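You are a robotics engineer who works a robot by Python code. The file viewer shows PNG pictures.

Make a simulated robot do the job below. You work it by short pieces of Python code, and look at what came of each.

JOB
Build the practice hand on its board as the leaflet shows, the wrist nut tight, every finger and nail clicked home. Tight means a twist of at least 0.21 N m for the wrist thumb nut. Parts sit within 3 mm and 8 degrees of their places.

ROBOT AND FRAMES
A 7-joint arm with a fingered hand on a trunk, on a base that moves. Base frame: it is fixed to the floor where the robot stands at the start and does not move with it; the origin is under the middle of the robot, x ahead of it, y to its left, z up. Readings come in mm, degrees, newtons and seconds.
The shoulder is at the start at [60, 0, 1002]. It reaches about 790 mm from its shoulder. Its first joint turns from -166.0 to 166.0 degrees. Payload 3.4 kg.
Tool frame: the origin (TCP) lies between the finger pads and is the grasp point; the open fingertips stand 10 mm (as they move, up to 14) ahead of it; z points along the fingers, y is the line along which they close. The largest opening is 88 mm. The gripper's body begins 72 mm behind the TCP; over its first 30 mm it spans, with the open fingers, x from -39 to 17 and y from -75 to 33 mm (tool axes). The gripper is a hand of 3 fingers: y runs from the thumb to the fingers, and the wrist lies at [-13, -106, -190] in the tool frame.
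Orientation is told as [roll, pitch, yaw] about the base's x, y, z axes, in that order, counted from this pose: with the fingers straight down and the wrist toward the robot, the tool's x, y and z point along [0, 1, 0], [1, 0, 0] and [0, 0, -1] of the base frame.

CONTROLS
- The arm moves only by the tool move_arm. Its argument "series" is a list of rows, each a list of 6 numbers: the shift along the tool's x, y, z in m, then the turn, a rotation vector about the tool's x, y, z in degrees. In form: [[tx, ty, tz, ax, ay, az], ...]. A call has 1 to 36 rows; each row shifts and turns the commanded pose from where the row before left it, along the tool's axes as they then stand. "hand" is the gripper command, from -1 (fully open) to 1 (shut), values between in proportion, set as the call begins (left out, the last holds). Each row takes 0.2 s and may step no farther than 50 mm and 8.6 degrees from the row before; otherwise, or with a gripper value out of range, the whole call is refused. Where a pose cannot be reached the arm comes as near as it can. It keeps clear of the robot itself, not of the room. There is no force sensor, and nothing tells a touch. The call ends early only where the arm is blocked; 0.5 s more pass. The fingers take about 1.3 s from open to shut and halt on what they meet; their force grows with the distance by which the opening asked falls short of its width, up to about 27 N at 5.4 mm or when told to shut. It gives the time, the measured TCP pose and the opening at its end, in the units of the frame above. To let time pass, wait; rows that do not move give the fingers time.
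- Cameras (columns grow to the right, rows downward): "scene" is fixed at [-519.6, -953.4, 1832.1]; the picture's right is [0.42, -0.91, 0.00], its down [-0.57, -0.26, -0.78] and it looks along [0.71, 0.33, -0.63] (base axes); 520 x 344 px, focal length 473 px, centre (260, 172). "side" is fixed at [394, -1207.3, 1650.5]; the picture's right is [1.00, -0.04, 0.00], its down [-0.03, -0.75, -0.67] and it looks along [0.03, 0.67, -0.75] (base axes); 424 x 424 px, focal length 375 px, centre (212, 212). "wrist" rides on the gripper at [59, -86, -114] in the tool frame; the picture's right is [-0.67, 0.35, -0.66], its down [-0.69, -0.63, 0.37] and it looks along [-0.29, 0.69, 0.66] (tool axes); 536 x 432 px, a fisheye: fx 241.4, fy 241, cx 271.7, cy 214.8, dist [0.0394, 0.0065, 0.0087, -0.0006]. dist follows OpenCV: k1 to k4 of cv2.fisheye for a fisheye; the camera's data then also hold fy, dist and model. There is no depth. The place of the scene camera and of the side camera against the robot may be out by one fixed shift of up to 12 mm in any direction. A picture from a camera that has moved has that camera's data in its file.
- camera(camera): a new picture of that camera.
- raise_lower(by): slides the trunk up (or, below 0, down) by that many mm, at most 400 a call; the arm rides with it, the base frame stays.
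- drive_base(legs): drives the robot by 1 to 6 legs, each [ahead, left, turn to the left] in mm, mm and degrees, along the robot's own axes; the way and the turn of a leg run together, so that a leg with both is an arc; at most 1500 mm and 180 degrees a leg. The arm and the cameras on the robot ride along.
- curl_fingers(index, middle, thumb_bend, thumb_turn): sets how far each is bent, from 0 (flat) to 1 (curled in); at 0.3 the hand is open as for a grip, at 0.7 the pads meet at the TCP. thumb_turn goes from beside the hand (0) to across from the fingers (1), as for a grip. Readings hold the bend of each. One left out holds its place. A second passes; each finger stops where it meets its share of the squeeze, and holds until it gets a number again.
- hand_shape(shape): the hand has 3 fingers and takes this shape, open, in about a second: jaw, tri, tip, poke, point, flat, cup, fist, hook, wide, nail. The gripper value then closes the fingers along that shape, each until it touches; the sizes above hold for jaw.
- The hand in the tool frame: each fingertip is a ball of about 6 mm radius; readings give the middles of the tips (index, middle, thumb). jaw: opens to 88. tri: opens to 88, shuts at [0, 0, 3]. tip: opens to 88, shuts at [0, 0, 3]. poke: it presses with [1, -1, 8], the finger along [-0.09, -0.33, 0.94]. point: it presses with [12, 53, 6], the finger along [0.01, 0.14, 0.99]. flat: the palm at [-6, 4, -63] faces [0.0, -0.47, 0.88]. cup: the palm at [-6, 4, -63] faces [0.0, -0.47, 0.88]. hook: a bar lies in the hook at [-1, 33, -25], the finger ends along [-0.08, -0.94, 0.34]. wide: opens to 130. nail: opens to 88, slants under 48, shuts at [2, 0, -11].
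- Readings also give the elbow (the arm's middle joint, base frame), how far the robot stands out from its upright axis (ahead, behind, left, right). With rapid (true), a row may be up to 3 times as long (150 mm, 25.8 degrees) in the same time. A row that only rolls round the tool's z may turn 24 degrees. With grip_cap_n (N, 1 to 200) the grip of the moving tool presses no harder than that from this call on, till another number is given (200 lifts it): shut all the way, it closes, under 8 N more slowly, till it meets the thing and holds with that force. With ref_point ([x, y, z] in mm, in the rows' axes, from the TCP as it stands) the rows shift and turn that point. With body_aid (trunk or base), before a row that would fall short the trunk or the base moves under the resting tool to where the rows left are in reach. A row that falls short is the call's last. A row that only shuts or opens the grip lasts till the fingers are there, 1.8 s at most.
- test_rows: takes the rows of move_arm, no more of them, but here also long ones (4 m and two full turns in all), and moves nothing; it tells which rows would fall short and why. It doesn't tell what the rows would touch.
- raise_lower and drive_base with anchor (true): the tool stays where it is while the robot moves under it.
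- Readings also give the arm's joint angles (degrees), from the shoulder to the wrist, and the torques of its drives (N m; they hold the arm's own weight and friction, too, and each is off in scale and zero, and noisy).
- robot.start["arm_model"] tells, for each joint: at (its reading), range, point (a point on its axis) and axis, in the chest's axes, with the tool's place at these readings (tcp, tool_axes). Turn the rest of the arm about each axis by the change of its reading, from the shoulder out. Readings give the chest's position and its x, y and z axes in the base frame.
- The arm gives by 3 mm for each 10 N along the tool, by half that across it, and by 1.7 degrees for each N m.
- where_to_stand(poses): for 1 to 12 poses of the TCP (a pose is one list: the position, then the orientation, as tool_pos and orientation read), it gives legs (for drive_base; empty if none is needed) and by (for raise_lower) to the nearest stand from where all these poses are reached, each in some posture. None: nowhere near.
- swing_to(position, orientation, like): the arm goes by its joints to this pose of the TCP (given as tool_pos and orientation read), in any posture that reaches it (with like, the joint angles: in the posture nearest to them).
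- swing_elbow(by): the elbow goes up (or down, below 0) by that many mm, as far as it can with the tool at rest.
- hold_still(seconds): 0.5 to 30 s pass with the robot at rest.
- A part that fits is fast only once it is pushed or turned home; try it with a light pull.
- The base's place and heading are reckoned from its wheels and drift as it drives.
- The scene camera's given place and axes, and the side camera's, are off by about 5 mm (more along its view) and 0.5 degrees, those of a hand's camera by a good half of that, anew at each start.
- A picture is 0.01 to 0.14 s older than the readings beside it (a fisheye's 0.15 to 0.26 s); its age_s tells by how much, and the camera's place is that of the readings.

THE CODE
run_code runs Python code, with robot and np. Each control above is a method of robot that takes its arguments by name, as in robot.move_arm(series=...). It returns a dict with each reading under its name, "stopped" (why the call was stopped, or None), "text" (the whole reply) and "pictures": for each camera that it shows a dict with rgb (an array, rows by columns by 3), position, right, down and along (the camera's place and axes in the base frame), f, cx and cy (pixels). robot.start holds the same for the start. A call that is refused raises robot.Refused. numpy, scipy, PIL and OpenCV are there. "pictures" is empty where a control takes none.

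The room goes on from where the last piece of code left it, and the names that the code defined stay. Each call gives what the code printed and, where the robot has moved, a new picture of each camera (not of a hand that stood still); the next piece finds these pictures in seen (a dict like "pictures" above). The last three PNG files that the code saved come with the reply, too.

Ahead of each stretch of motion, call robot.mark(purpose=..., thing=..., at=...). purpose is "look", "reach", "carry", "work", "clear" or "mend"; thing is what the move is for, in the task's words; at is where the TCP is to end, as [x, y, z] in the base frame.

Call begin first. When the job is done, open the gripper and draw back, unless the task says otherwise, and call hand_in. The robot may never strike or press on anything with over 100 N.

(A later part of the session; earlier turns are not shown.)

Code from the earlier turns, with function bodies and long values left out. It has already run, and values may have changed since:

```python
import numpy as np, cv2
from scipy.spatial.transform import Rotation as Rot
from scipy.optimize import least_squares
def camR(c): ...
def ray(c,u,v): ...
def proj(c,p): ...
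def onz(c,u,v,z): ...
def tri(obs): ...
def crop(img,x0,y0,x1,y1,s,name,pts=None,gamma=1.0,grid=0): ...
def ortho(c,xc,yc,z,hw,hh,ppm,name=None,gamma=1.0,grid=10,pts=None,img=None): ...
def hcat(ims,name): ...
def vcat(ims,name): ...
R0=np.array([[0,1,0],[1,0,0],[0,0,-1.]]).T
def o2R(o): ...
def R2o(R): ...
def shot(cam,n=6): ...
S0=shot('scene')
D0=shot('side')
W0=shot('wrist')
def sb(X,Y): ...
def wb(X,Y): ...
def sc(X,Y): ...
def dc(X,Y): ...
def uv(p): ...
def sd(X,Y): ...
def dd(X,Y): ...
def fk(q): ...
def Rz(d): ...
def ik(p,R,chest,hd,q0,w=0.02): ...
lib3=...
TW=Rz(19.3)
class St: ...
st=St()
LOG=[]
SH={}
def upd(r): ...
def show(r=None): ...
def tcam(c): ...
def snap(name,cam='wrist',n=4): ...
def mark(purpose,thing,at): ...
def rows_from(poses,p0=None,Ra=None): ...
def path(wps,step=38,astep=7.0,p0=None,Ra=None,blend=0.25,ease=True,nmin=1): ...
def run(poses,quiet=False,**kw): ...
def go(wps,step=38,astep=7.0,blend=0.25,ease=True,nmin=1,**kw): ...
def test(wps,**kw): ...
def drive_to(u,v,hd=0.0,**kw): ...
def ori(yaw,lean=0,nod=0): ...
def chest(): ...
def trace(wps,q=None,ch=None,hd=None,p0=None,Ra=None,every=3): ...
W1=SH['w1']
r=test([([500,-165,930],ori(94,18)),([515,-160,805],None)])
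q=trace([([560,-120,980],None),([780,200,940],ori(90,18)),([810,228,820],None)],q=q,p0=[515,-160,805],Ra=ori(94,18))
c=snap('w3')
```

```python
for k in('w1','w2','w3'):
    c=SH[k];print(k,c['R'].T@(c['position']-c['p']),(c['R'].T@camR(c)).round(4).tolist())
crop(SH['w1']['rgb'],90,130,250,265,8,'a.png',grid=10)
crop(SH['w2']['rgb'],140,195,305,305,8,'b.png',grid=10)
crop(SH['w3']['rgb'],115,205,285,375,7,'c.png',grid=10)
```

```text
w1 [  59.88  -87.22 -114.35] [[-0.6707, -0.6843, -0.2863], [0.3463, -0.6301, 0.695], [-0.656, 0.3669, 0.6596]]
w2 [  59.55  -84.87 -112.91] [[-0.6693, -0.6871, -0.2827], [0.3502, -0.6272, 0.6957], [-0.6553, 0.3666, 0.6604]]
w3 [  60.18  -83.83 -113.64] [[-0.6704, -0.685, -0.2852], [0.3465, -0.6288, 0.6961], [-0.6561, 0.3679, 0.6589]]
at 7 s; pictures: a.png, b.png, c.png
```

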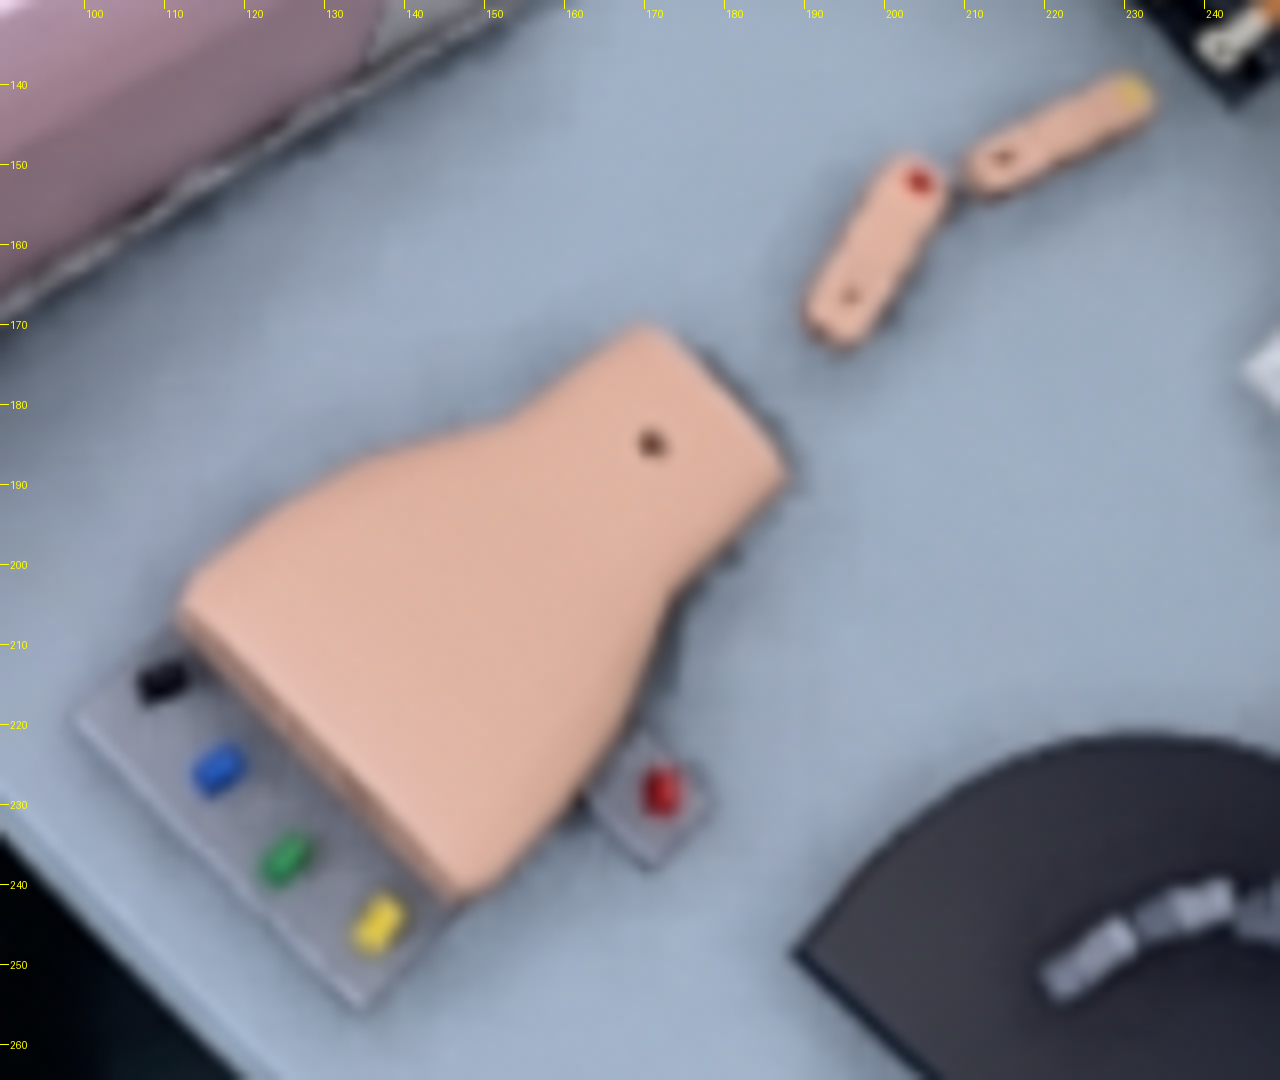

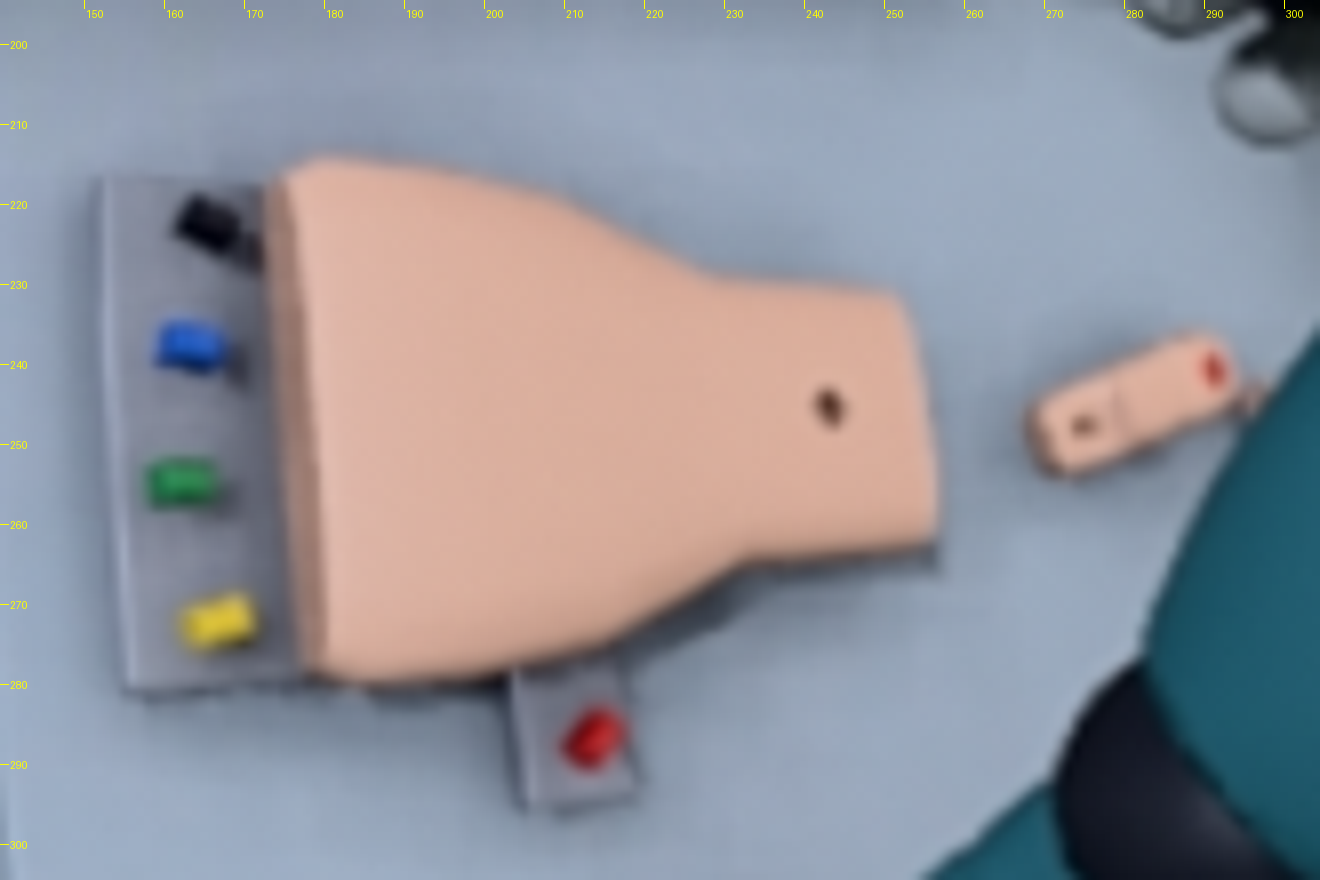

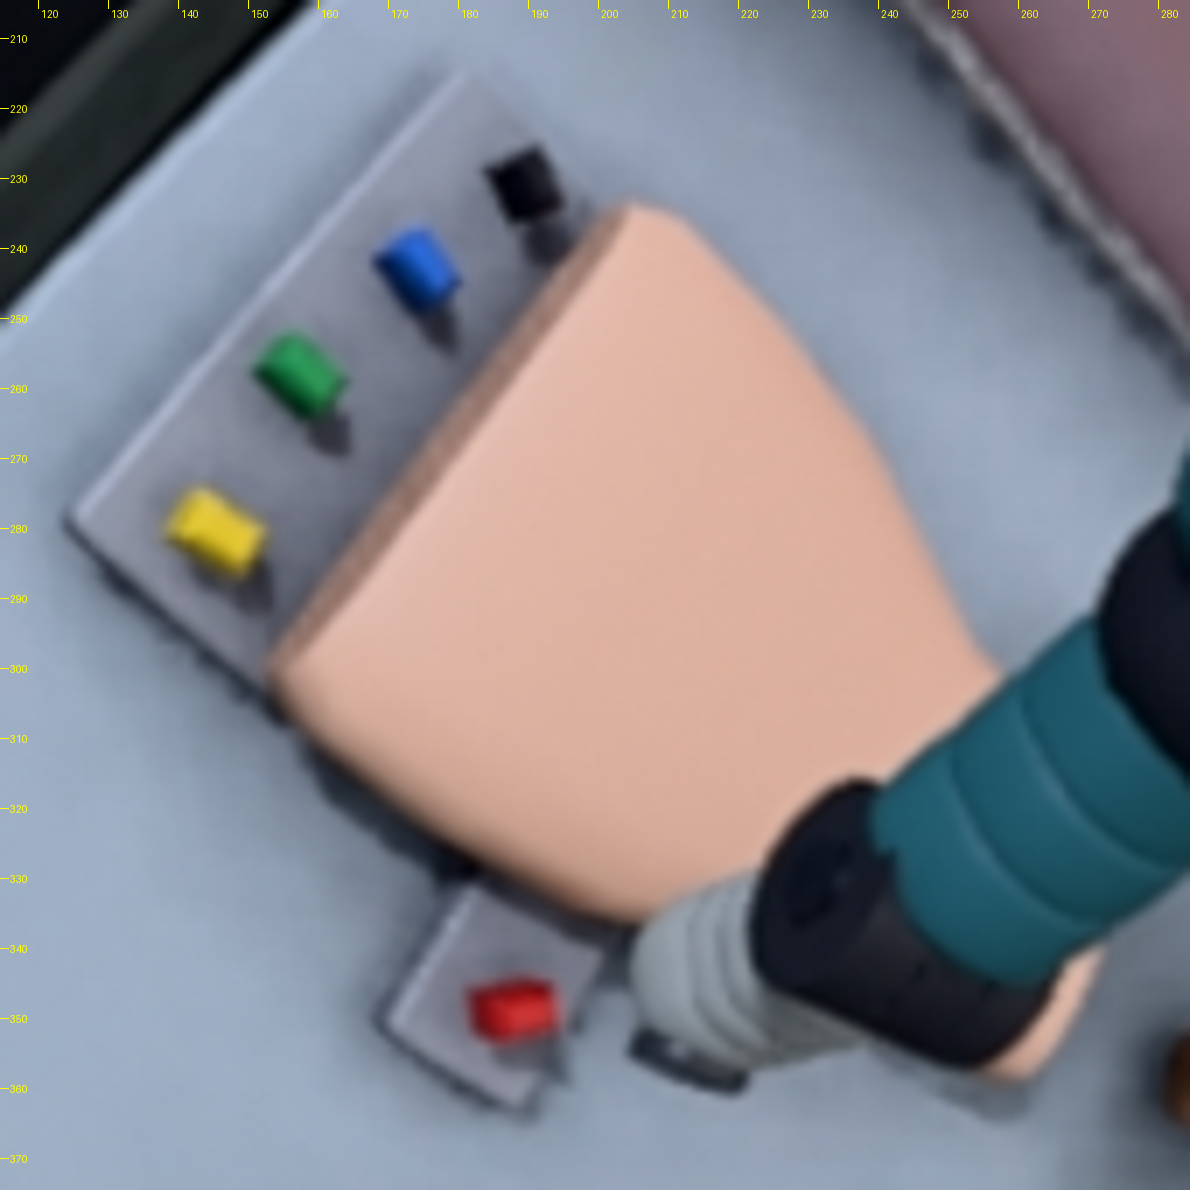

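```python
lib4=r'''
from scipy import ndimage as ndi
def blob(c,u,v,r=7,mode='chroma',thr=0.5):
    """centroid of the blob at (u,v) against the surrounding ring"""
    img=c['rgb'].astype(np.float32);s=4
    for it in range(2):
        x0,y0=int(round(u))-r-3,int(round(v))-r-3;n=2*r+7
        a=cv2.resize(cv2.getRectSubPix(img,(n,n),(x0+(n-1)/2,y0+(n-1)/2)),None,fx=s,fy=s,interpolation=cv2.INTER_CUBIC)
        Y,X=np.mgrid[:n*s,:n*s];X=x0+(X+.5)/s-.5;Y=y0+(Y+.5)/s-.5;rr=np.hypot(X-u,Y-v)
        if mode=='dark': f=-a.mean(2)
        elif mode=='light': f=a.mean(2)
        elif mode=='chroma':
            ch=a/(a.sum(2,keepdims=True)+60);bg=np.median(ch[(rr>r-1)&(rr<r+1)],0);fg=np.median(ch[rr<1.2],0);f=(ch-bg)@(fg-bg)
        else: f=a@np.array(mode,float)
        bg=np.median(f[(rr>r-1)&(rr<r+1)]);fg=np.percentile(f[rr<2],85);g=(f-bg)/(fg-bg)
        lab,_=ndi.label((g>thr-0.15)&(rr<r+1));k=lab.ravel()[np.argmax(np.where(rr<2,g,-9))]
        w=np.clip((g-thr+0.15)/0.3,0,1)*(lab==k)
        u,v=(w*X).sum()/w.sum(),(w*Y).sum()/w.sum()
    return np.array([u,v])
OB={}
def ob(k,name,u,v,r=0,mode='chroma',thr=0.5,sig=None):
    p=blob(SH[k],u,v,r,mode,thr) if r else np.array([u,v],float)
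    OB.setdefault(name,{})[k]=(p,sig or (0.25 if r else 0.6)); return p
'''
open('lib4.py','w').write(lib4);exec(lib4)
for k,d in {'w1':dict(pk=(109.7,214.6),pb=(116.8,225.7),pg=(125.2,236.8),py=(136.7,244.8),pr=(172.2,228.4),ph=(171,185),tr=(204.4,152.1)),
 'w2':dict(pk=(165.5,222.5),pb=(163.3,237.5),pg=(162.3,254.8),py=(166.8,272),pr=(213.8,286.8),ph=(243.1,245.4),tr=(291.2,240.7)),
 'w3':dict(pk=(189.5,231),pb=(174.2,243),pg=(157.4,258),py=(145.4,280.5),pr=(188,349),tr=(313.7,363.5))}.items():
    for n,p in d.items():
        print(k,n,ob(k,'A'+n,*p,r={'ph':5,'tr':3}.get(n,7 if k!='w3' else 9),mode='dark' if n in('pk','ph') else 'chroma',thr=0.6 if n=='pk' else 0.5))
for n in OB:
    p,e=tri([(SH[k],*o[0]) for k,o in OB[n].items()]);print(n,p,e)
for i,k in enumerate(('w1','w2','w3')):
    crop(SH[k]['rgb'],40,0,460,432,3,'abc'[i]+'.png',grid=20,gamma=0.8,pts=[o[k][0] for o in OB.values() if k in o])
```

```text
w1 pk [110.88 214.48]
w1 pb [116.99 225.75]
w1 pg [125.26 237.11]
w1 py [137.   245.06]
w1 pr [172.2  228.63]
w1 ph [171.05 185.09]
w1 tr [204.4  152.43]
w2 pk [166.71 223.56]
w2 pb [163.51 237.97]
w2 pg [162.16 254.99]
w2 py [166.97 272.42]
w2 pr [213.73 286.84]
w2 ph [243.26 245.42]
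w2 tr [291.15 240.91]
w3 pk [190.24 233.5 ]
w3 pb [174.28 243.32]
w3 pg [157.39 258.45]
w3 py [145.52 280.84]
w3 pr [187.95 348.88]
w3 tr [313.44 363.39]
Apk [ 433.63 -117.29  778.29] [1.11 0.92 1.84]
Apb [ 427.34 -138.05  779.54] [0.88 1.42 2.24]
Apg [ 424.12 -160.6   779.02] [0.56 1.89 2.45]
Apy [ 428.23 -183.38  780.07] [0.56 2.5  2.94]
Apr [ 502.14 -207.01  769.64] [1.48 3.99 2.57]
Aph [ 534.75 -152.19  814.66] [1.77 1.77]
Atr [ 680.08 -139.09  786.76] [2.89 6.81 4.01]
at 7 s; pictures: a.png, b.png, c.png
```

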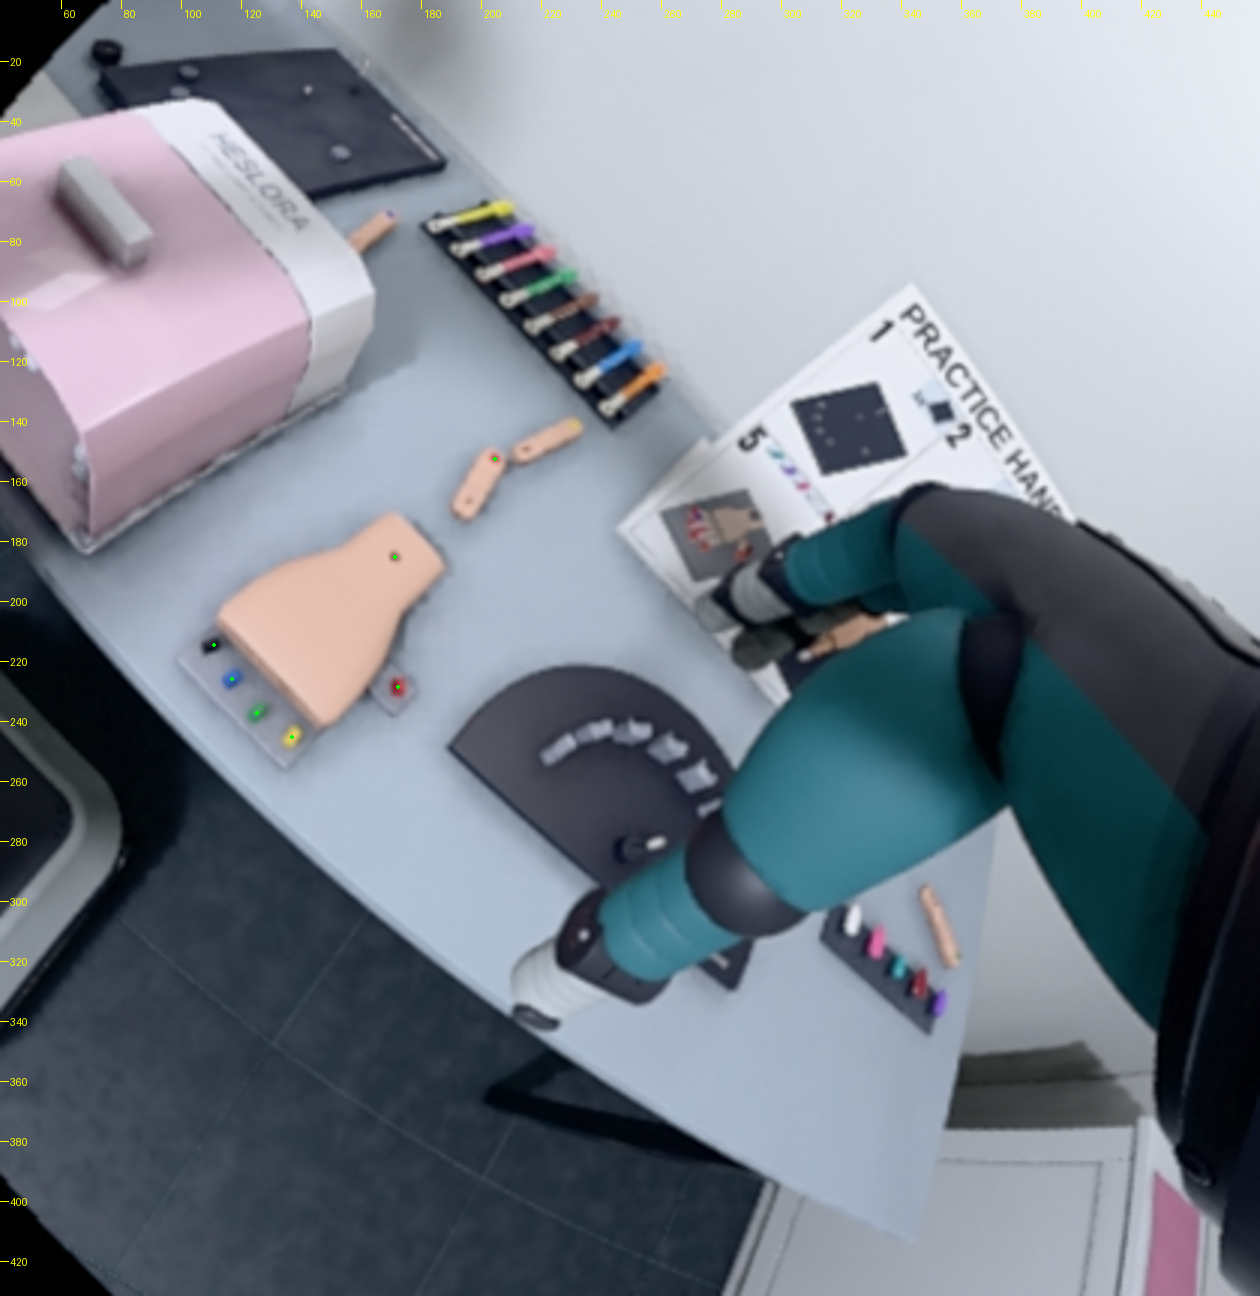

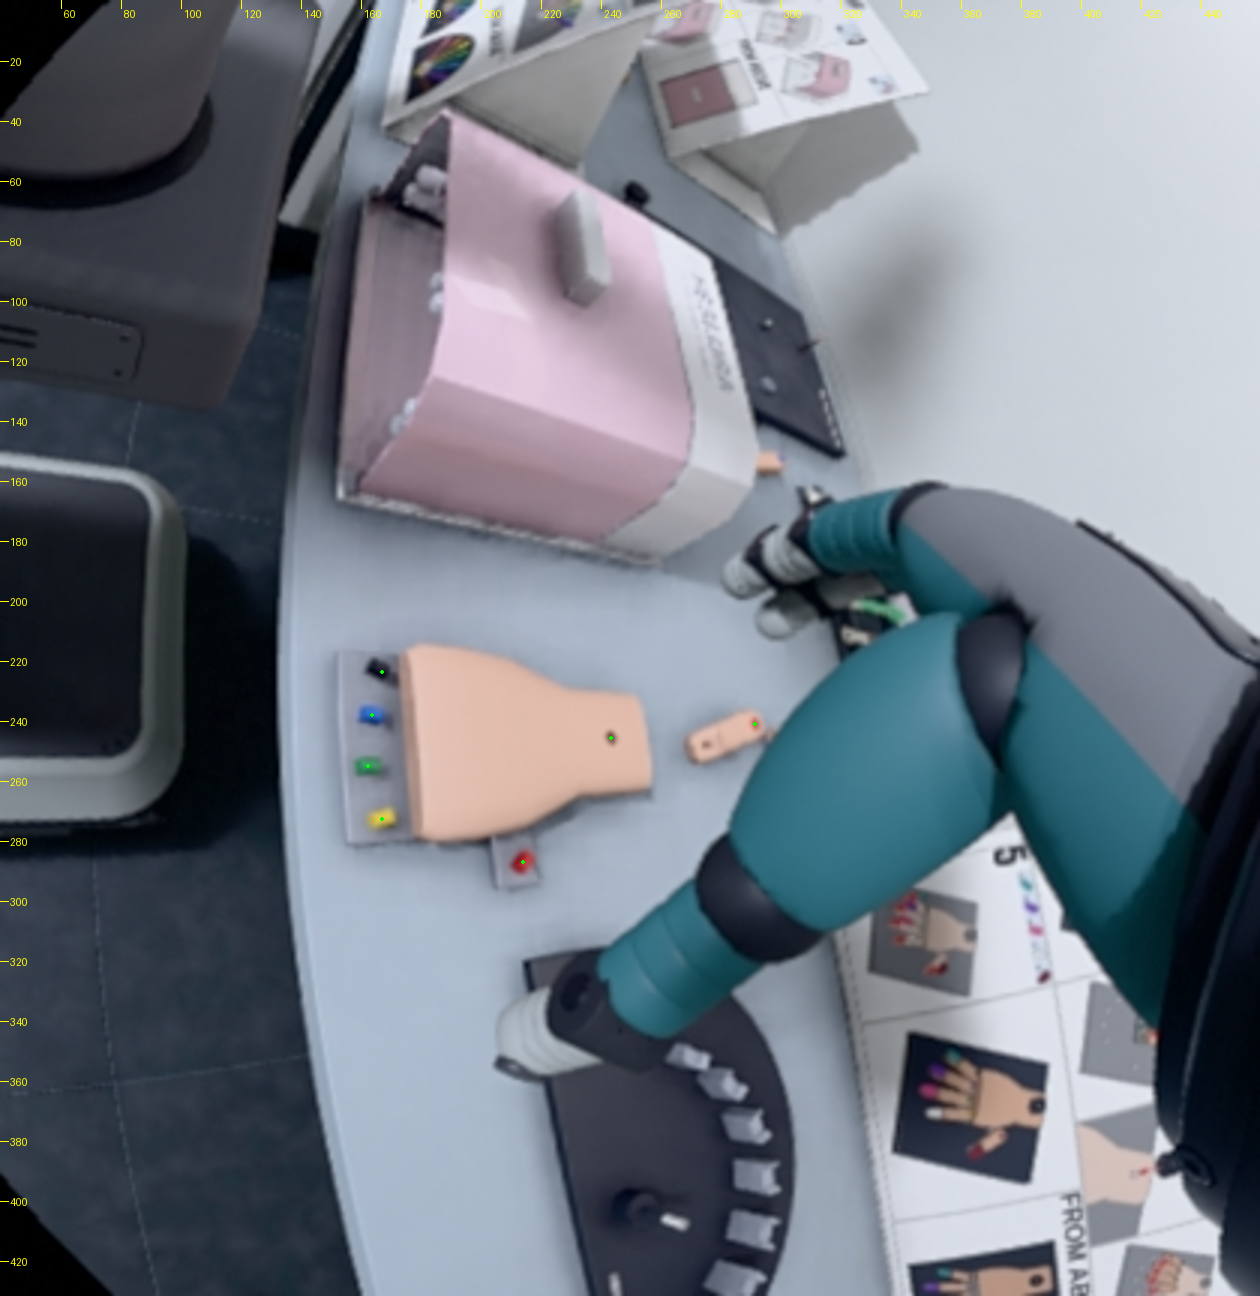

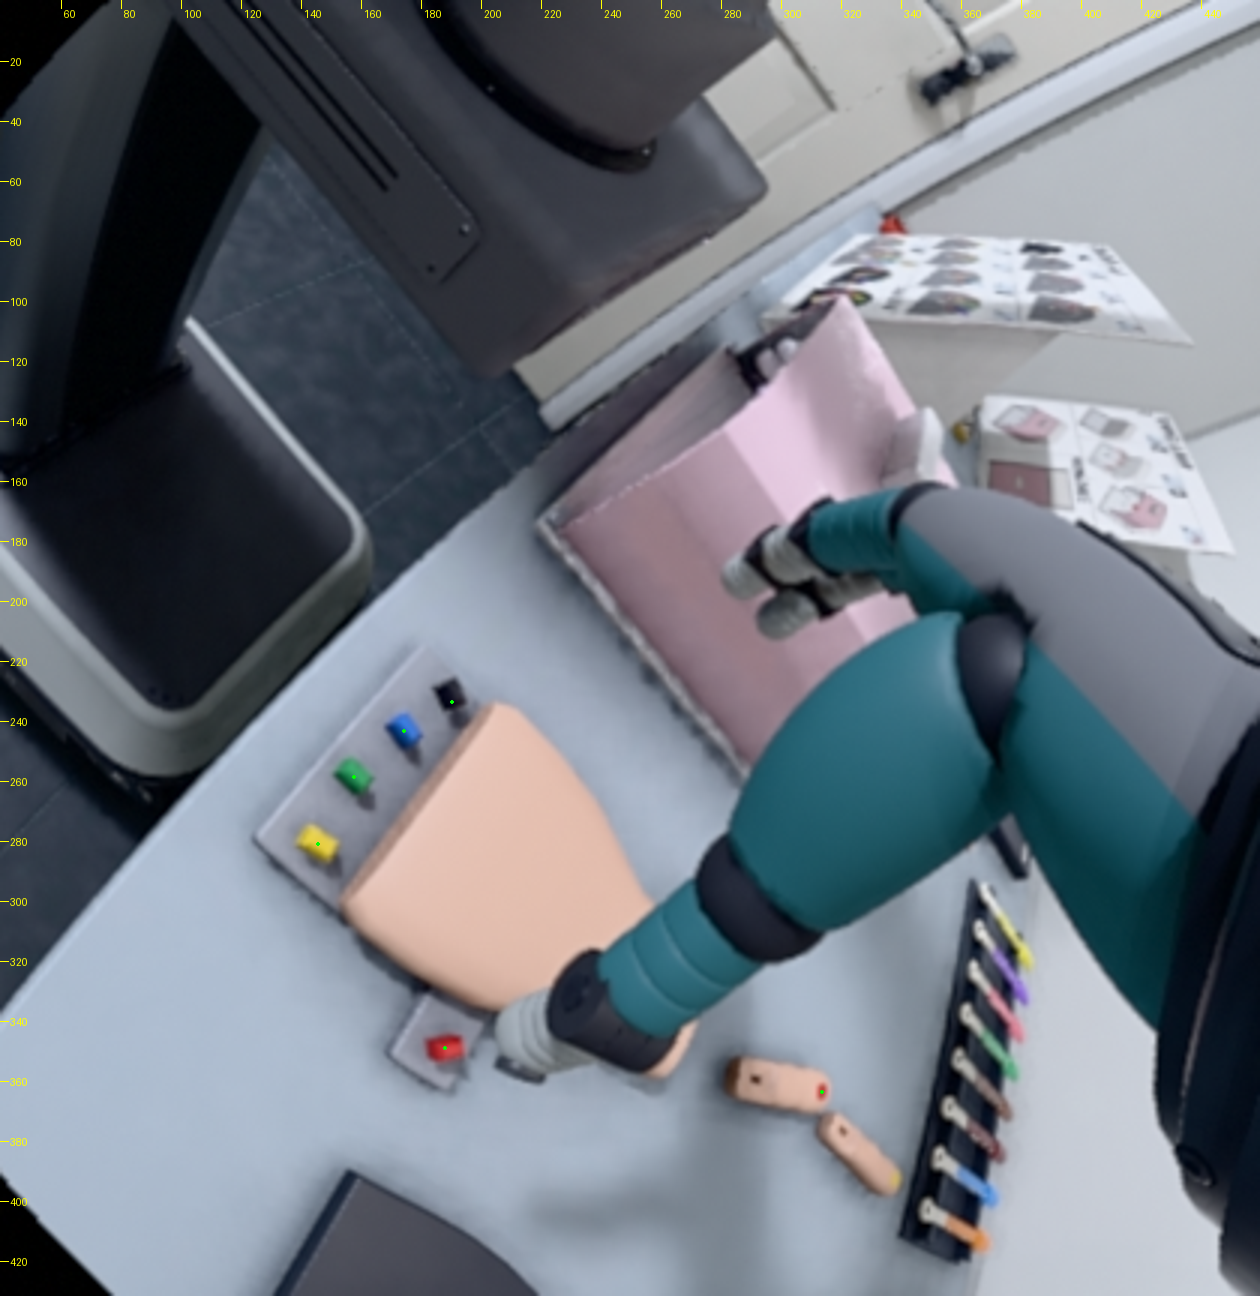

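```python
def t3(X,Y): return (40+X/3-.5,Y/3-.5)
def a8(X,Y): return (90+X/8-.5,130+Y/8-.5)
def b8(X,Y): return (140+X/8-.5,195+Y/8-.5)
def c7(X,Y): return (115+X/7-.5,205+Y/7-.5)
for k,p in {'w1':a8(162,681),'w2':b8(208,224),'w3':c7(525,186)}.items(): ob(k,'Apk',*p,sig=0.4)
M={'fanc':dict(w1=a8(789,955),w2=t3(523,960),w3=t3(349,1169),w0=wb(628,940),s0=sb(326,525),d0=sb(211,450)),
'lampb':dict(w1=t3(84,553),w2=t3(337,495),w3=t3(536,521),w0=wb(298,603),s0=sb(88,441),d0=sb(212,266)),
'lamph':dict(w1=t3(83,422),w2=t3(435,378),w3=t3(722,428),w0=wb(358,462),d0=sb(222,182)),
'boardrb':dict(w1=t3(447,162),w2=t3(845,452),w3=t3(1028,873),w0=wb(750,346),s0=sb(387,126),d0=sb(793,246)),
'boardlb':dict(w1=t3(336,48),w2=t3(802,312),w0=wb(655,198),s0=sb(269,55),d0=sb(811,126)),
'bpin':dict(w1=t3(308,90),w2=t3(768,323),w0=wb(620,233),s0=sb(238,108),d0=sb(699,145)),
'Anut':dict(w1=t3(107,52),w2=t3(636,194),w0=wb(422,140),s0=sb(64,130),d0=sb(578,71)),
'Ats':dict(w1=a8(851,296),w2=b8(1084,426),w3=t3(755,1080),w0=wb(714,695)),
'Ais':dict(w1=a8(1003,157),w3=t3(843,1131),w0=wb(782,664)),
'Aid':dict(w1=a8(1132,93),w3=t3(893,1179)),
'Ard':dict(w1=t3(390,215),w2=t3(780,459)),
'swo':dict(w1=t3(608,409),w3=t3(928,1211),w0=wb(882,650),s0=sb(535,292)),
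'swy':dict(w1=t3(434,224),w3=t3(984,890),w0=wb(730,410),s0=sb(366,189),d0=sb(676,276)),
'tunr':dict(w2=t3(929,91),w3=t3(1234,553),s0=sc(621,180),d0=dc(860,128)),
'fanr':dict(w3=t3(1194,345),s0=sc(434,408)),
'leafl':dict(w1=t3(911,282),w0=wb(1248,562),s0=sb(666,55),d0=sb(796,297)),
'leafb':dict(w1=t3(615,527),s0=sb(530,385),d0=sb(505,515)),
'Aplr':dict(w1=a8(360,1012),w2=b8(130,690),w3=c7(72,516),w0=wb(449,890)),
'Apll':dict(w1=a8(75,715),w2=b8(103,177),w3=c7(466,70)),
'Atab':dict(w1=a8(651,868),w2=b8(526,803),w3=c7(384,1018)),
'stripc':dict(w1=t3(931,1033),w0=(190+641/4-.5,130+995/4-.5),s0=sb(922,857),d0=sb(117,1135)),
'Atr':dict(w0=wb(750,661),s0=sb(400,350),d0=sb(465,398)),
'Aph':dict(w0=wb(625,719),s0=sb(297,417),d0=sb(313,367)),
'Apy':dict(w0=wb(466,857),s0=sb(208,519),d0=sb(165,372)),
'Apr':dict(w0=wb(594,851),s0=sb(292,490),d0=sb(231,410)),
'Apb':dict(w0=wb(418,777),s0=sb(173,493),d0=sb(183,340)),
'Apg':dict(w0=wb(434,821),s0=sb(188,508),d0=sb(171,356)),
'fanpost':dict(w1=t3(660,843),w2=t3(684,1223),s0=sb(459,557),d0=sb(177,545)),
}
for n,d in M.items():
    for k,p in d.items(): ob(k,n,*p)
lib5=r'''
from scipy.sparse import lil_matrix
STAND={}
class Cal: pass
cal=Cal();cal.he=np.zeros(6);cal.stand={};cal.view={};cal.X={}
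def corr(k,he=None,sd=None,vw=None):
    c=dict(SH[k]);R=camR(c);p=np.array(c['position'],float)
    vw=cal.view.get(k,np.zeros(6)) if vw is None else vw
    if c.get('model')=='fisheye':
        he=cal.he if he is None else he
        sd=cal.stand.get(STAND[k],np.zeros(3)) if sd is None else sd
        p=p+R@he[:3];R=R@Rot.from_rotvec(he[3:],degrees=True).as_matrix()
        b=c['r']['robot x, y, heading'];b=TW@np.array([b[0],b[1],0]);Q=Rz(sd[2]);p=b+Q@(p-b)+[sd[0],sd[1],0];R=Q@R
    p=p+vw[:3];R=Rot.from_rotvec(vw[3:],degrees=True).as_matrix()@R
    c['position']=p;c['right'],c['down'],c['along']=R.T
    return c
def BA(fixstand=1,sp=0.7,sr=0.15,extra=None,verbose=True,names=None,views=None,hep=(3.,0.35),he0=None,spv={}):
    names=[n for n in (names or OB) if len([k for k in OB[n] if views is None or k in views])>=2 or n in getattr(cal,'single',())]
    views=sorted({k for n in names for k in OB[n] if views is None or k in views})
    stands=sorted({STAND[k] for k in views if k in STAND}-{fixstand})
    for n in names:
        if n not in cal.X: cal.X[n]=tri([(corr(k),*o[0]) for k,o in OB[n].items() if k in views])[0]
    x0=np.r_[cal.he,np.ravel([cal.stand.get(s,np.zeros(3)) for s in stands]),np.ravel([cal.view.get(k,np.zeros(6)) for k in views]),np.ravel([cal.X[n] for n in names])]
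    i1=6+3*len(stands);i2=i1+6*len(views)
    by={k:[(i,n) for i,n in enumerate(names) if k in OB[n]] for k in views}
    UV={k:np.array([OB[n][k][0] for i,n in by[k]]) for k in views};SG={k:np.array([OB[n][k][1] for i,n in by[k]])[:,None] for k in views}
    ID={k:[i for i,n in by[k]] for k in views}
    he0=np.zeros(6) if he0 is None else he0
    def f(x,det=False):
        he=x[:6];sd=dict(zip(stands,x[6:i1].reshape(-1,3)));sd[fixstand]=np.zeros(3);vw=dict(zip(views,x[i1:i2].reshape(-1,6)));X=x[i2:].reshape(-1,3)
        r=[(he[:3]-he0[:3])/hep[0],(he[3:]-he0[3:])/hep[1]];D={}
        for s in stands: r.append(sd[s]/[30,30,3])
        for k in views:
            c=corr(k,he,sd.get(STAND.get(k)),vw[k]);e=proj(c,X[ID[k]])-UV[k];D[k]=e
            e=e/SG[k];m=np.linalg.norm(e,axis=1,keepdims=True);r.append((e/(1+(m/2)**2)**.25).ravel())
            a,b=spv.get(k,(sp,sr))
            r.append(vw[k]/([a]*3+[b]*3 if k in STAND else [10]*3+[0.5]*3))
        if extra: r.append(np.ravel(extra(dict(zip(names,X)),he)))
        return D if det else np.concatenate(r)
    s=least_squares(f,x0,method='lm');x=s.x
    cal.he=x[:6];cal.stand.update(zip(stands,x[6:i1].reshape(-1,3)));cal.view.update(zip(views,x[i1:i2].reshape(-1,6)));cal.X.update(zip(names,x[i2:].reshape(-1,3)))
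    sdv=np.sqrt(np.diag(np.linalg.pinv(s.jac.T@s.jac)));cal.sd=dict(zip(names,sdv[i2:].reshape(-1,3)))
    if verbose:
        print('cost',round(s.cost,1),'n',len(s.fun)-len(x),'he',cal.he,'+-',sdv[:6]);print({s_:cal.stand[s_] for s_ in stands})
        D=f(x,True)
        for k in views:
            m=np.linalg.norm(D[k],axis=1);print(k,cal.view[k],'rms %.2f'%np.sqrt((m**2).mean()),[(by[k][i][1],D[k][i].round(1).tolist()) for i in np.where(m>2.5*SG[k][:,0])[0]])
    return names
'''
open('lib5.py','w').write(lib5);exec(lib5)
STAND.update(w0=0,w1=1,w2=1,w3=1)
for n in BA(): print(n,cal.X[n],cal.sd[n])
```

```text
cost 126.3 n 167 he [ 0.74  0.2   3.46 -0.49  0.3   0.4 ] +- [2.07 1.26 2.11 0.2  0.18 0.2 ]
{0: array([-2.38, -7.79,  1.11])}
d0 [ 1.32  2.29  7.06 -0.37 -0.5  -0.25] rms 3.48 [('stripc', [-14.2, -5.0])]
s0 [  2.72 -11.76   4.22  -0.23   0.08   0.69] rms 0.47 []
w0 [-0.   -0.    0.03 -0.   -0.1   0.  ] rms 0.47 []
w1 [ 1.12 -0.17 -1.03 -0.1   0.05  0.72] rms 0.83 [('lamph', [-0.5, 3.6])]
w2 [-2.06 -0.68  0.97  0.12  0.11 -1.06] rms 0.79 [('lamph', [-0.5, -2.1]), ('fanpost', [-0.9, 1.6])]
w3 [ 0.91  0.9  -0.03 -0.01 -0.03  0.2 ] rms 0.34 []
Apk [ 430.24 -122.91  792.18] [1.22 1.35 3.77]
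Apb [ 426.1  -143.32  792.45] [1.1  1.15 3.54]
Apg [ 422.74 -164.72  792.35] [1.09 1.11 3.58]
Apy [ 425.98 -186.51  794.45] [1.11 1.08 3.63]
Apr [ 490.43 -210.09  793.08] [1.52 1.18 3.75]
Aph [ 543.71 -155.37  805.  ] [1.83 1.34 3.72]
Atr [ 669.03 -146.62  796.85] [2.37 1.73 3.64]
fanc [ 485.99 -253.75  787.51] [1.6  1.26 3.8 ]
lampb [414.61 -38.52 785.77] [1.35 1.83 3.82]
lamph [423.51 -24.   867.62] [1.37 1.94 3.41]
boardrb [908.41 132.15 792.9 ] [4.17 4.06 4.34]
boardlb [911.74 320.6  795.39] [4.7  5.59 4.71]
bpin [810.29 244.94 804.3 ] [3.97 4.69 4.44]
Anut [677.42 362.49 785.41] [3.75 5.93 4.82]
Ats [ 632.55 -156.48  786.85] [4.92 2.   5.33]
Ais [ 708.66 -154.01  789.23] [6.21 2.3  5.38]
Aid [ 767.53 -163.69  792.79] [7.4  2.42 5.44]
Ard [780.25  82.29 794.14] [14.38  9.19 10.4 ]
swo [ 810.3  -171.45  797.97] [4.39 2.4  4.18]
swy [813.28  56.05 796.39] [3.49 3.26 4.11]
tunr [ 907.4   499.56 1043.49] [4.97 6.67 4.17]
fanr [ 573.2   268.88 1045.74] [3.23 5.14 3.58]
leafl [ 874.39 -250.28 1047.03] [3.39 2.58 3.42]
leafb [ 724.29 -247.03  786.03] [2.78 2.26 4.05]
Aplr [ 412.5  -195.16  789.55] [1.26 1.16 4.25]
Apll [ 414.09 -115.39  788.98] [1.27 1.57 4.1 ]
Atab [ 478.45 -219.15  787.81] [3.39 1.24 7.15]
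stripc [ 568.11 -760.21  782.68] [3.46 3.42 4.41]
fanpost [ 509.71 -381.45  831.38] [1.86 1.78 3.59]
at 7 s; pictures: none, as the robot has not moved
```

```python
r=robot.camera(camera='wrist');print(r['taken'],r['text'][:300]);c=r['pictures']['wrist'];print(c['age_s'],SH['w3']['age_s'],TW@c['position'],SH['w3']['position'])
c=snap('w3b')
for n in('Apb','Apg','Apy','Apr'): print(n,OB[n]['w3'][0],blob(c,*OB[n]['w3'][0],9))
for k in('w0','w1','w2','w3'):
    r=SH[k]['r'];a,b,_,_=fk(np.array(r['joint angles']));Rc=np.array(r['chest axes']).T
    pf=TW@(Rc@a+r['chest position']);Rf=TW@Rc@b
    c=SH[k];print(k,pf,c['p'],Rot.from_matrix(Rf@c['R'].T).as_rotvec(degrees=True),c['position']-c['R']@[59.5,-86,-114],c['age_s'])
```

```text
taken
0.261 0.261 [ 378.6  -240.91  988.2 ] [ 378.6  -240.91  988.2 ]
Apb [174.28 243.32] [174.28 243.31]
Apg [157.39 258.45] [157.39 258.45]
Apy [145.52 280.84] [145.52 280.85]
Apr [187.95 348.88] [187.95 348.88]
w0 [ 296.63 -274.07 1055.09] [ 295.4  -275.02 1053.5 ] [-0.11  0.01 -0.01] [ 294.57 -274.78 1054.4 ] 0.253
w1 [ 379.69 -254.5  1054.3 ] [ 379.1  -255.04 1054.8 ] [-0.05  0.01  0.02] [ 377.87 -254.68 1055.15] 0.23
w2 [ 421.46 -199.7   965.23] [ 420.99 -199.47  966.  ] [0.02 0.04 0.03] [ 421.77 -198.65  964.91] 0.253
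w3 [ 454.08 -156.51  884.  ] [ 453.46 -157.26  883.5 ] [0.08 0.04 0.02] [ 452.84 -155.09  883.05] 0.261
at 7 s; pictures: none, as the robot has not moved
```

```python
upd(robot.hold_still(seconds=0.5));show()
c=snap('w3b');print(c['age_s'],c['position'],SH['w3']['position'],Rot.from_matrix(camR(c)@camR(SH['w3']).T).as_rotvec(degrees=True))
for n in('Apb','Apg','Apy','Apr'): print(n,OB[n]['w3'][0],blob(c,*OB[n]['w3'][0],9))
```

```text
t 7.5 stop None p [ 453.56 -157.23  883.6 ] o [-7.7  0.  90.1] w 105.3 wide bend [0.24, 0.24, 0.0, 1.0]
   q [  62.8   24.4    0.3  100.8   22.3   86.3 -161.9] elbow [ 311.62  -23.32 1224.  ] base [185.28  99.95] 0.9 chest z 1001.4 tq [-0.15, -8.61, 0.21, -4.55, 0.22, 0.36, 0.02]
0.238 [ 378.82 -240.93  988.3 ] [ 378.6  -240.91  988.2 ] [0.04 0.04 0.07]
Apb [174.28 243.32] [173.94 243.45]
Apg [157.39 258.45] [156.87 258.44]
Apy [145.52 280.84] [144.78 280.81]
Apr [187.95 348.88] [186.81 349.48]
at 7 s; pictures: scene, wrist, side
```

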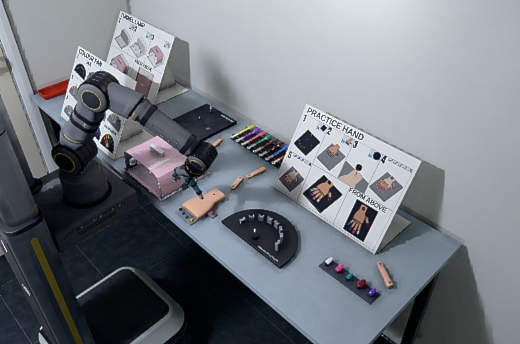

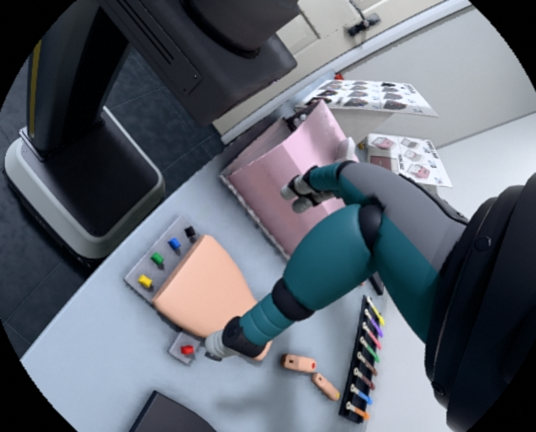

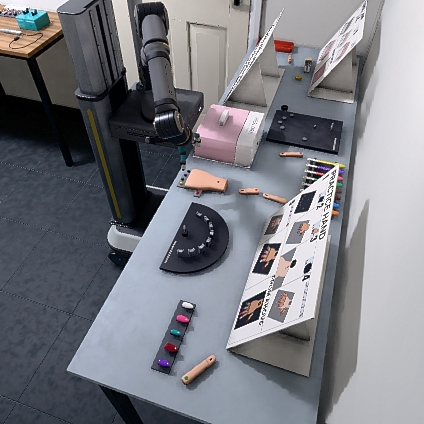

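```python
def track(k0,k1,names=None,win=15):
    names=names or [n for n in OB if k0 in OB[n]]
    g=[cv2.cvtColor(SH[k]['rgb'].clip(0,255).astype(np.uint8),cv2.COLOR_RGB2GRAY) for k in(k0,k1)]
    p0=np.float32([OB[n][k0][0] for n in names]).reshape(-1,1,2)
    p1,ok,err=cv2.calcOpticalFlowPyrLK(g[0],g[1],p0,None,winSize=(win,win),maxLevel=1)
    for n,p,o in zip(names,p1[:,0],ok[:,0]):
        if o: OB[n][k1]=(p.astype(float),OB[n][k0][1])
track('w3','w3b');STAND['w3b']=1
for n in OB: OB[n].pop('w3',None)
OB['stripc']['d0']=(np.array(sb(46,1112)),0.6);OB['lamph'].pop('w1')
SPV={'w1':(3,1.),'w2':(2,0.8)}
BA(spv=SPV)
for n in('Apb','Apg','Apy','Apr','Aph','Aplr','lampb','fanc'): print(n,cal.X[n],cal.sd[n])
def settle(): upd(robot.hold_still(seconds=0.5))
go([([464,-155,838],ori(90.5,8))],step=25);settle();show()
c=snap('w4');STAND['w4']=1;crop(c['rgb'],100,150,420,432,4,'a.png',grid=10,pts=[proj(corr('w4'),cal.X[n]) for n in cal.X])
```

```text
cost 30.3 n 165 he [ 1.15  0.85  1.12 -0.27  0.23  0.23] +- [2.33 1.75 2.28 0.21 0.2  0.22]
{0: array([ 1.29, -4.89,  0.32])}
d0 [ 4.07  4.12 -0.19 -0.27 -0.19 -0.13] rms 0.31 []
s0 [ 1.67 -6.78  1.34 -0.19  0.21  0.36] rms 0.45 []
w0 [ 0.   -0.   -0.22 -0.02 -0.    0.  ] rms 0.46 []
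w1 [ 3.15 -2.27 -1.39 -0.05  0.29  0.07] rms 0.31 []
w2 [-3.5  -0.39  2.2   0.07  0.14 -2.07] rms 0.35 []
w3b [ 0.23  0.19  0.02  0.02 -0.   -0.  ] rms 0.29 []
Apb [ 424.67 -145.97  794.6 ] [1.83 1.94 3.61]
Apg [ 421.08 -167.3   794.41] [1.82 1.89 3.64]
Apy [ 424.42 -189.02  795.88] [1.82 1.86 3.69]
Apr [ 488.59 -213.19  794.88] [2.07 1.89 3.8 ]
Aph [ 541.83 -159.23  807.4 ] [2.31 2.02 3.77]
Aplr [ 410.82 -197.62  790.82] [1.92 1.9  4.3 ]
lampb [414.12 -41.49 788.33] [2.01 2.53 3.89]
fanc [ 483.75 -256.81  789.28] [2.14 1.92 3.87]
t 8.8 stop None p [ 465.6  -156.83  839.1 ] o [-7.9  0.  90.6] w 105.3 wide bend [0.24, 0.24, 0.0, 1.0]
   q [  62.    30.8    1.1  100.7   22.9   79.9 -163.7] elbow [ 324.42  -41.4  1208.9 ] base [185.28  99.95] 0.9 chest z 1001.4 tq [0.13, -8.75, 0.32, -4.24, 0.24, 0.44, 0.06]
t 9.3 stop None p [ 465.57 -157.05  839.1 ] o [-7.9  0.  90.5] w 105.3 wide bend [0.24, 0.24, 0.0, 1.0]
   q [  62.    30.8    1.   100.7   22.9   80.  -163.6] elbow [ 324.42  -41.4  1208.9 ] base [185.28  99.95] 0.9 chest z 1001.4 tq [-0.14, -9.34, 0.26, -4.11, 0.19, 0.37, 0.02]
at 9 s; pictures: scene, wrist, side, a.png
```

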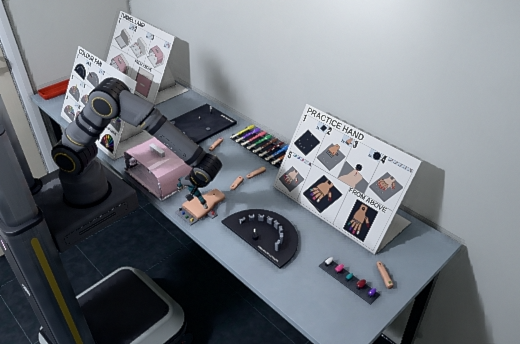

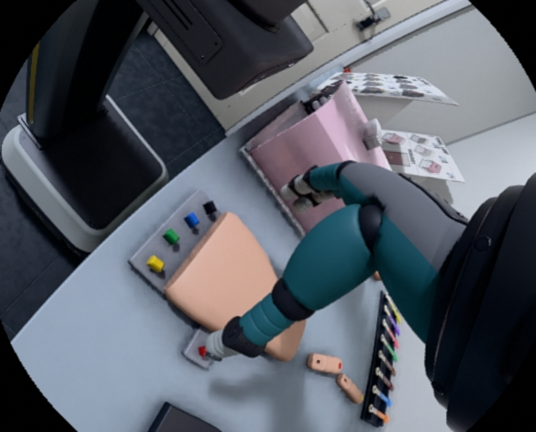

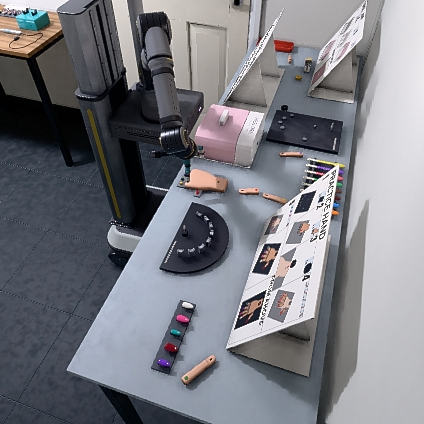

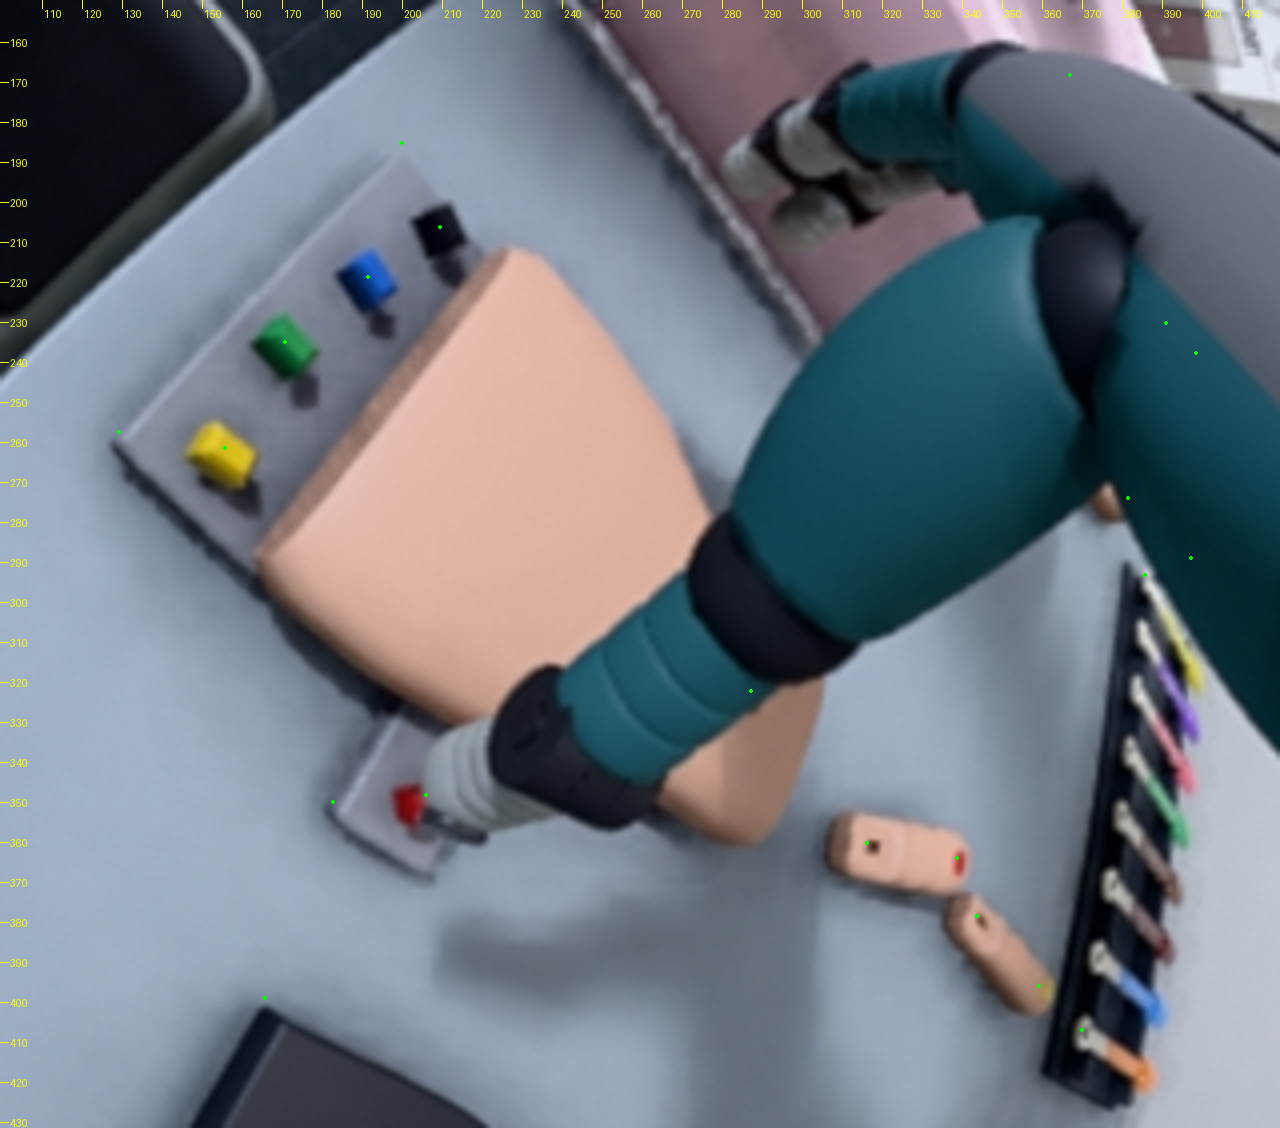

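```python
def e4(X,Y): return (100+X/4-.5,150+Y/4-.5)
c=SH['w4']
for n,p in dict(Apb=e4(367,281),Apg=e4(285,346),Apy=e4(221,454)).items(): print(n,ob('w4',n,*p,r=11))
ob('w4','Apk',*e4(439,231),sig=0.4)
ob('w4','Atr',*e4(958,863),r=4);ob('w4','Ats',*e4(873,846),r=4,mode='dark');ob('w4','Ais',*e4(982,921))
for n,p in dict(Aplr=e4(114,443),Apll=e4(402,150),Atab=e4(330,809),fanc=e4(266,1006),swo=e4(1085,1033),swy=e4(1146,577),Aid=e4(1046,990)).items(): ob('w4',n,*p)
BA(spv=SPV,sp=1.0)
for n in('Apk','Apb','Apg','Apy','Apr','Aph','Aplr','Apll','Atab','Atr','Ats','lampb','fanc'): print(n,cal.X[n],cal.sd[n])
a=ortho(corr('w2'),490,-160,795,70,95,5);b=ortho(corr('w3b'),490,-160,795,70,95,5);hcat([a,b],'a.png')
crop(c['rgb'],200,0,480,200,5,'b.png',grid=10,pts=[proj(corr('w4'),cal.X[n]) for n in cal.X])
```

```text
Apb [191.52 219.84]
Apg [170.73 236.67]
Apy [155.38 263.53]
cost 34.1 n 193 he [ 1.43  0.74  1.29 -0.25  0.23  0.25] +- [2.33 1.76 2.28 0.21 0.19 0.21]
{0: array([ 1.51, -5.03,  0.31])}
d0 [ 3.89  4.43 -0.61 -0.26 -0.19 -0.14] rms 0.30 []
s0 [ 2.11 -6.17  0.68 -0.19  0.2   0.34] rms 0.45 []
w0 [ 0.   -0.01 -0.38 -0.02 -0.02  0.  ] rms 0.48 []
w1 [ 3.32 -2.33 -1.46 -0.05  0.29  0.05] rms 0.32 []
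w2 [-3.49 -0.61  2.2   0.04  0.09 -2.1 ] rms 0.37 []
w3b [ 0.41 -0.25  0.25 -0.   -0.06 -0.01] rms 0.35 []
w4 [ 0.03  0.68 -0.25  0.01  0.07  0.01] rms 0.24 []
Apk [ 429.3  -125.99  795.15] [1.81 2.   3.51]
Apb [ 425.   -146.34  795.5 ] [1.77 1.89 3.42]
Apg [ 421.58 -167.51  794.91] [1.76 1.85 3.45]
Apy [ 424.92 -189.22  796.11] [1.77 1.82 3.51]
Apr [ 488.96 -213.42  795.42] [2.02 1.85 3.67]
Aph [ 542.11 -159.55  807.98] [2.26 1.97 3.66]
Aplr [ 411.52 -197.9   789.86] [1.81 1.86 3.94]
Apll [ 412.94 -118.63  793.7 ] [1.83 2.13 3.66]
Atab [ 478.55 -222.32  786.4 ] [3.06 1.89 5.77]
Atr [ 666.01 -152.    800.41] [2.61 2.2  3.5 ]
Ats [ 625.79 -162.3   794.25] [3.31 2.23 3.8 ]
lampb [414.58 -41.9  788.9 ] [1.97 2.47 3.78]
fanc [ 484.17 -256.89  789.72] [2.09 1.86 3.73]
at 9 s; pictures: a.png, b.png
```

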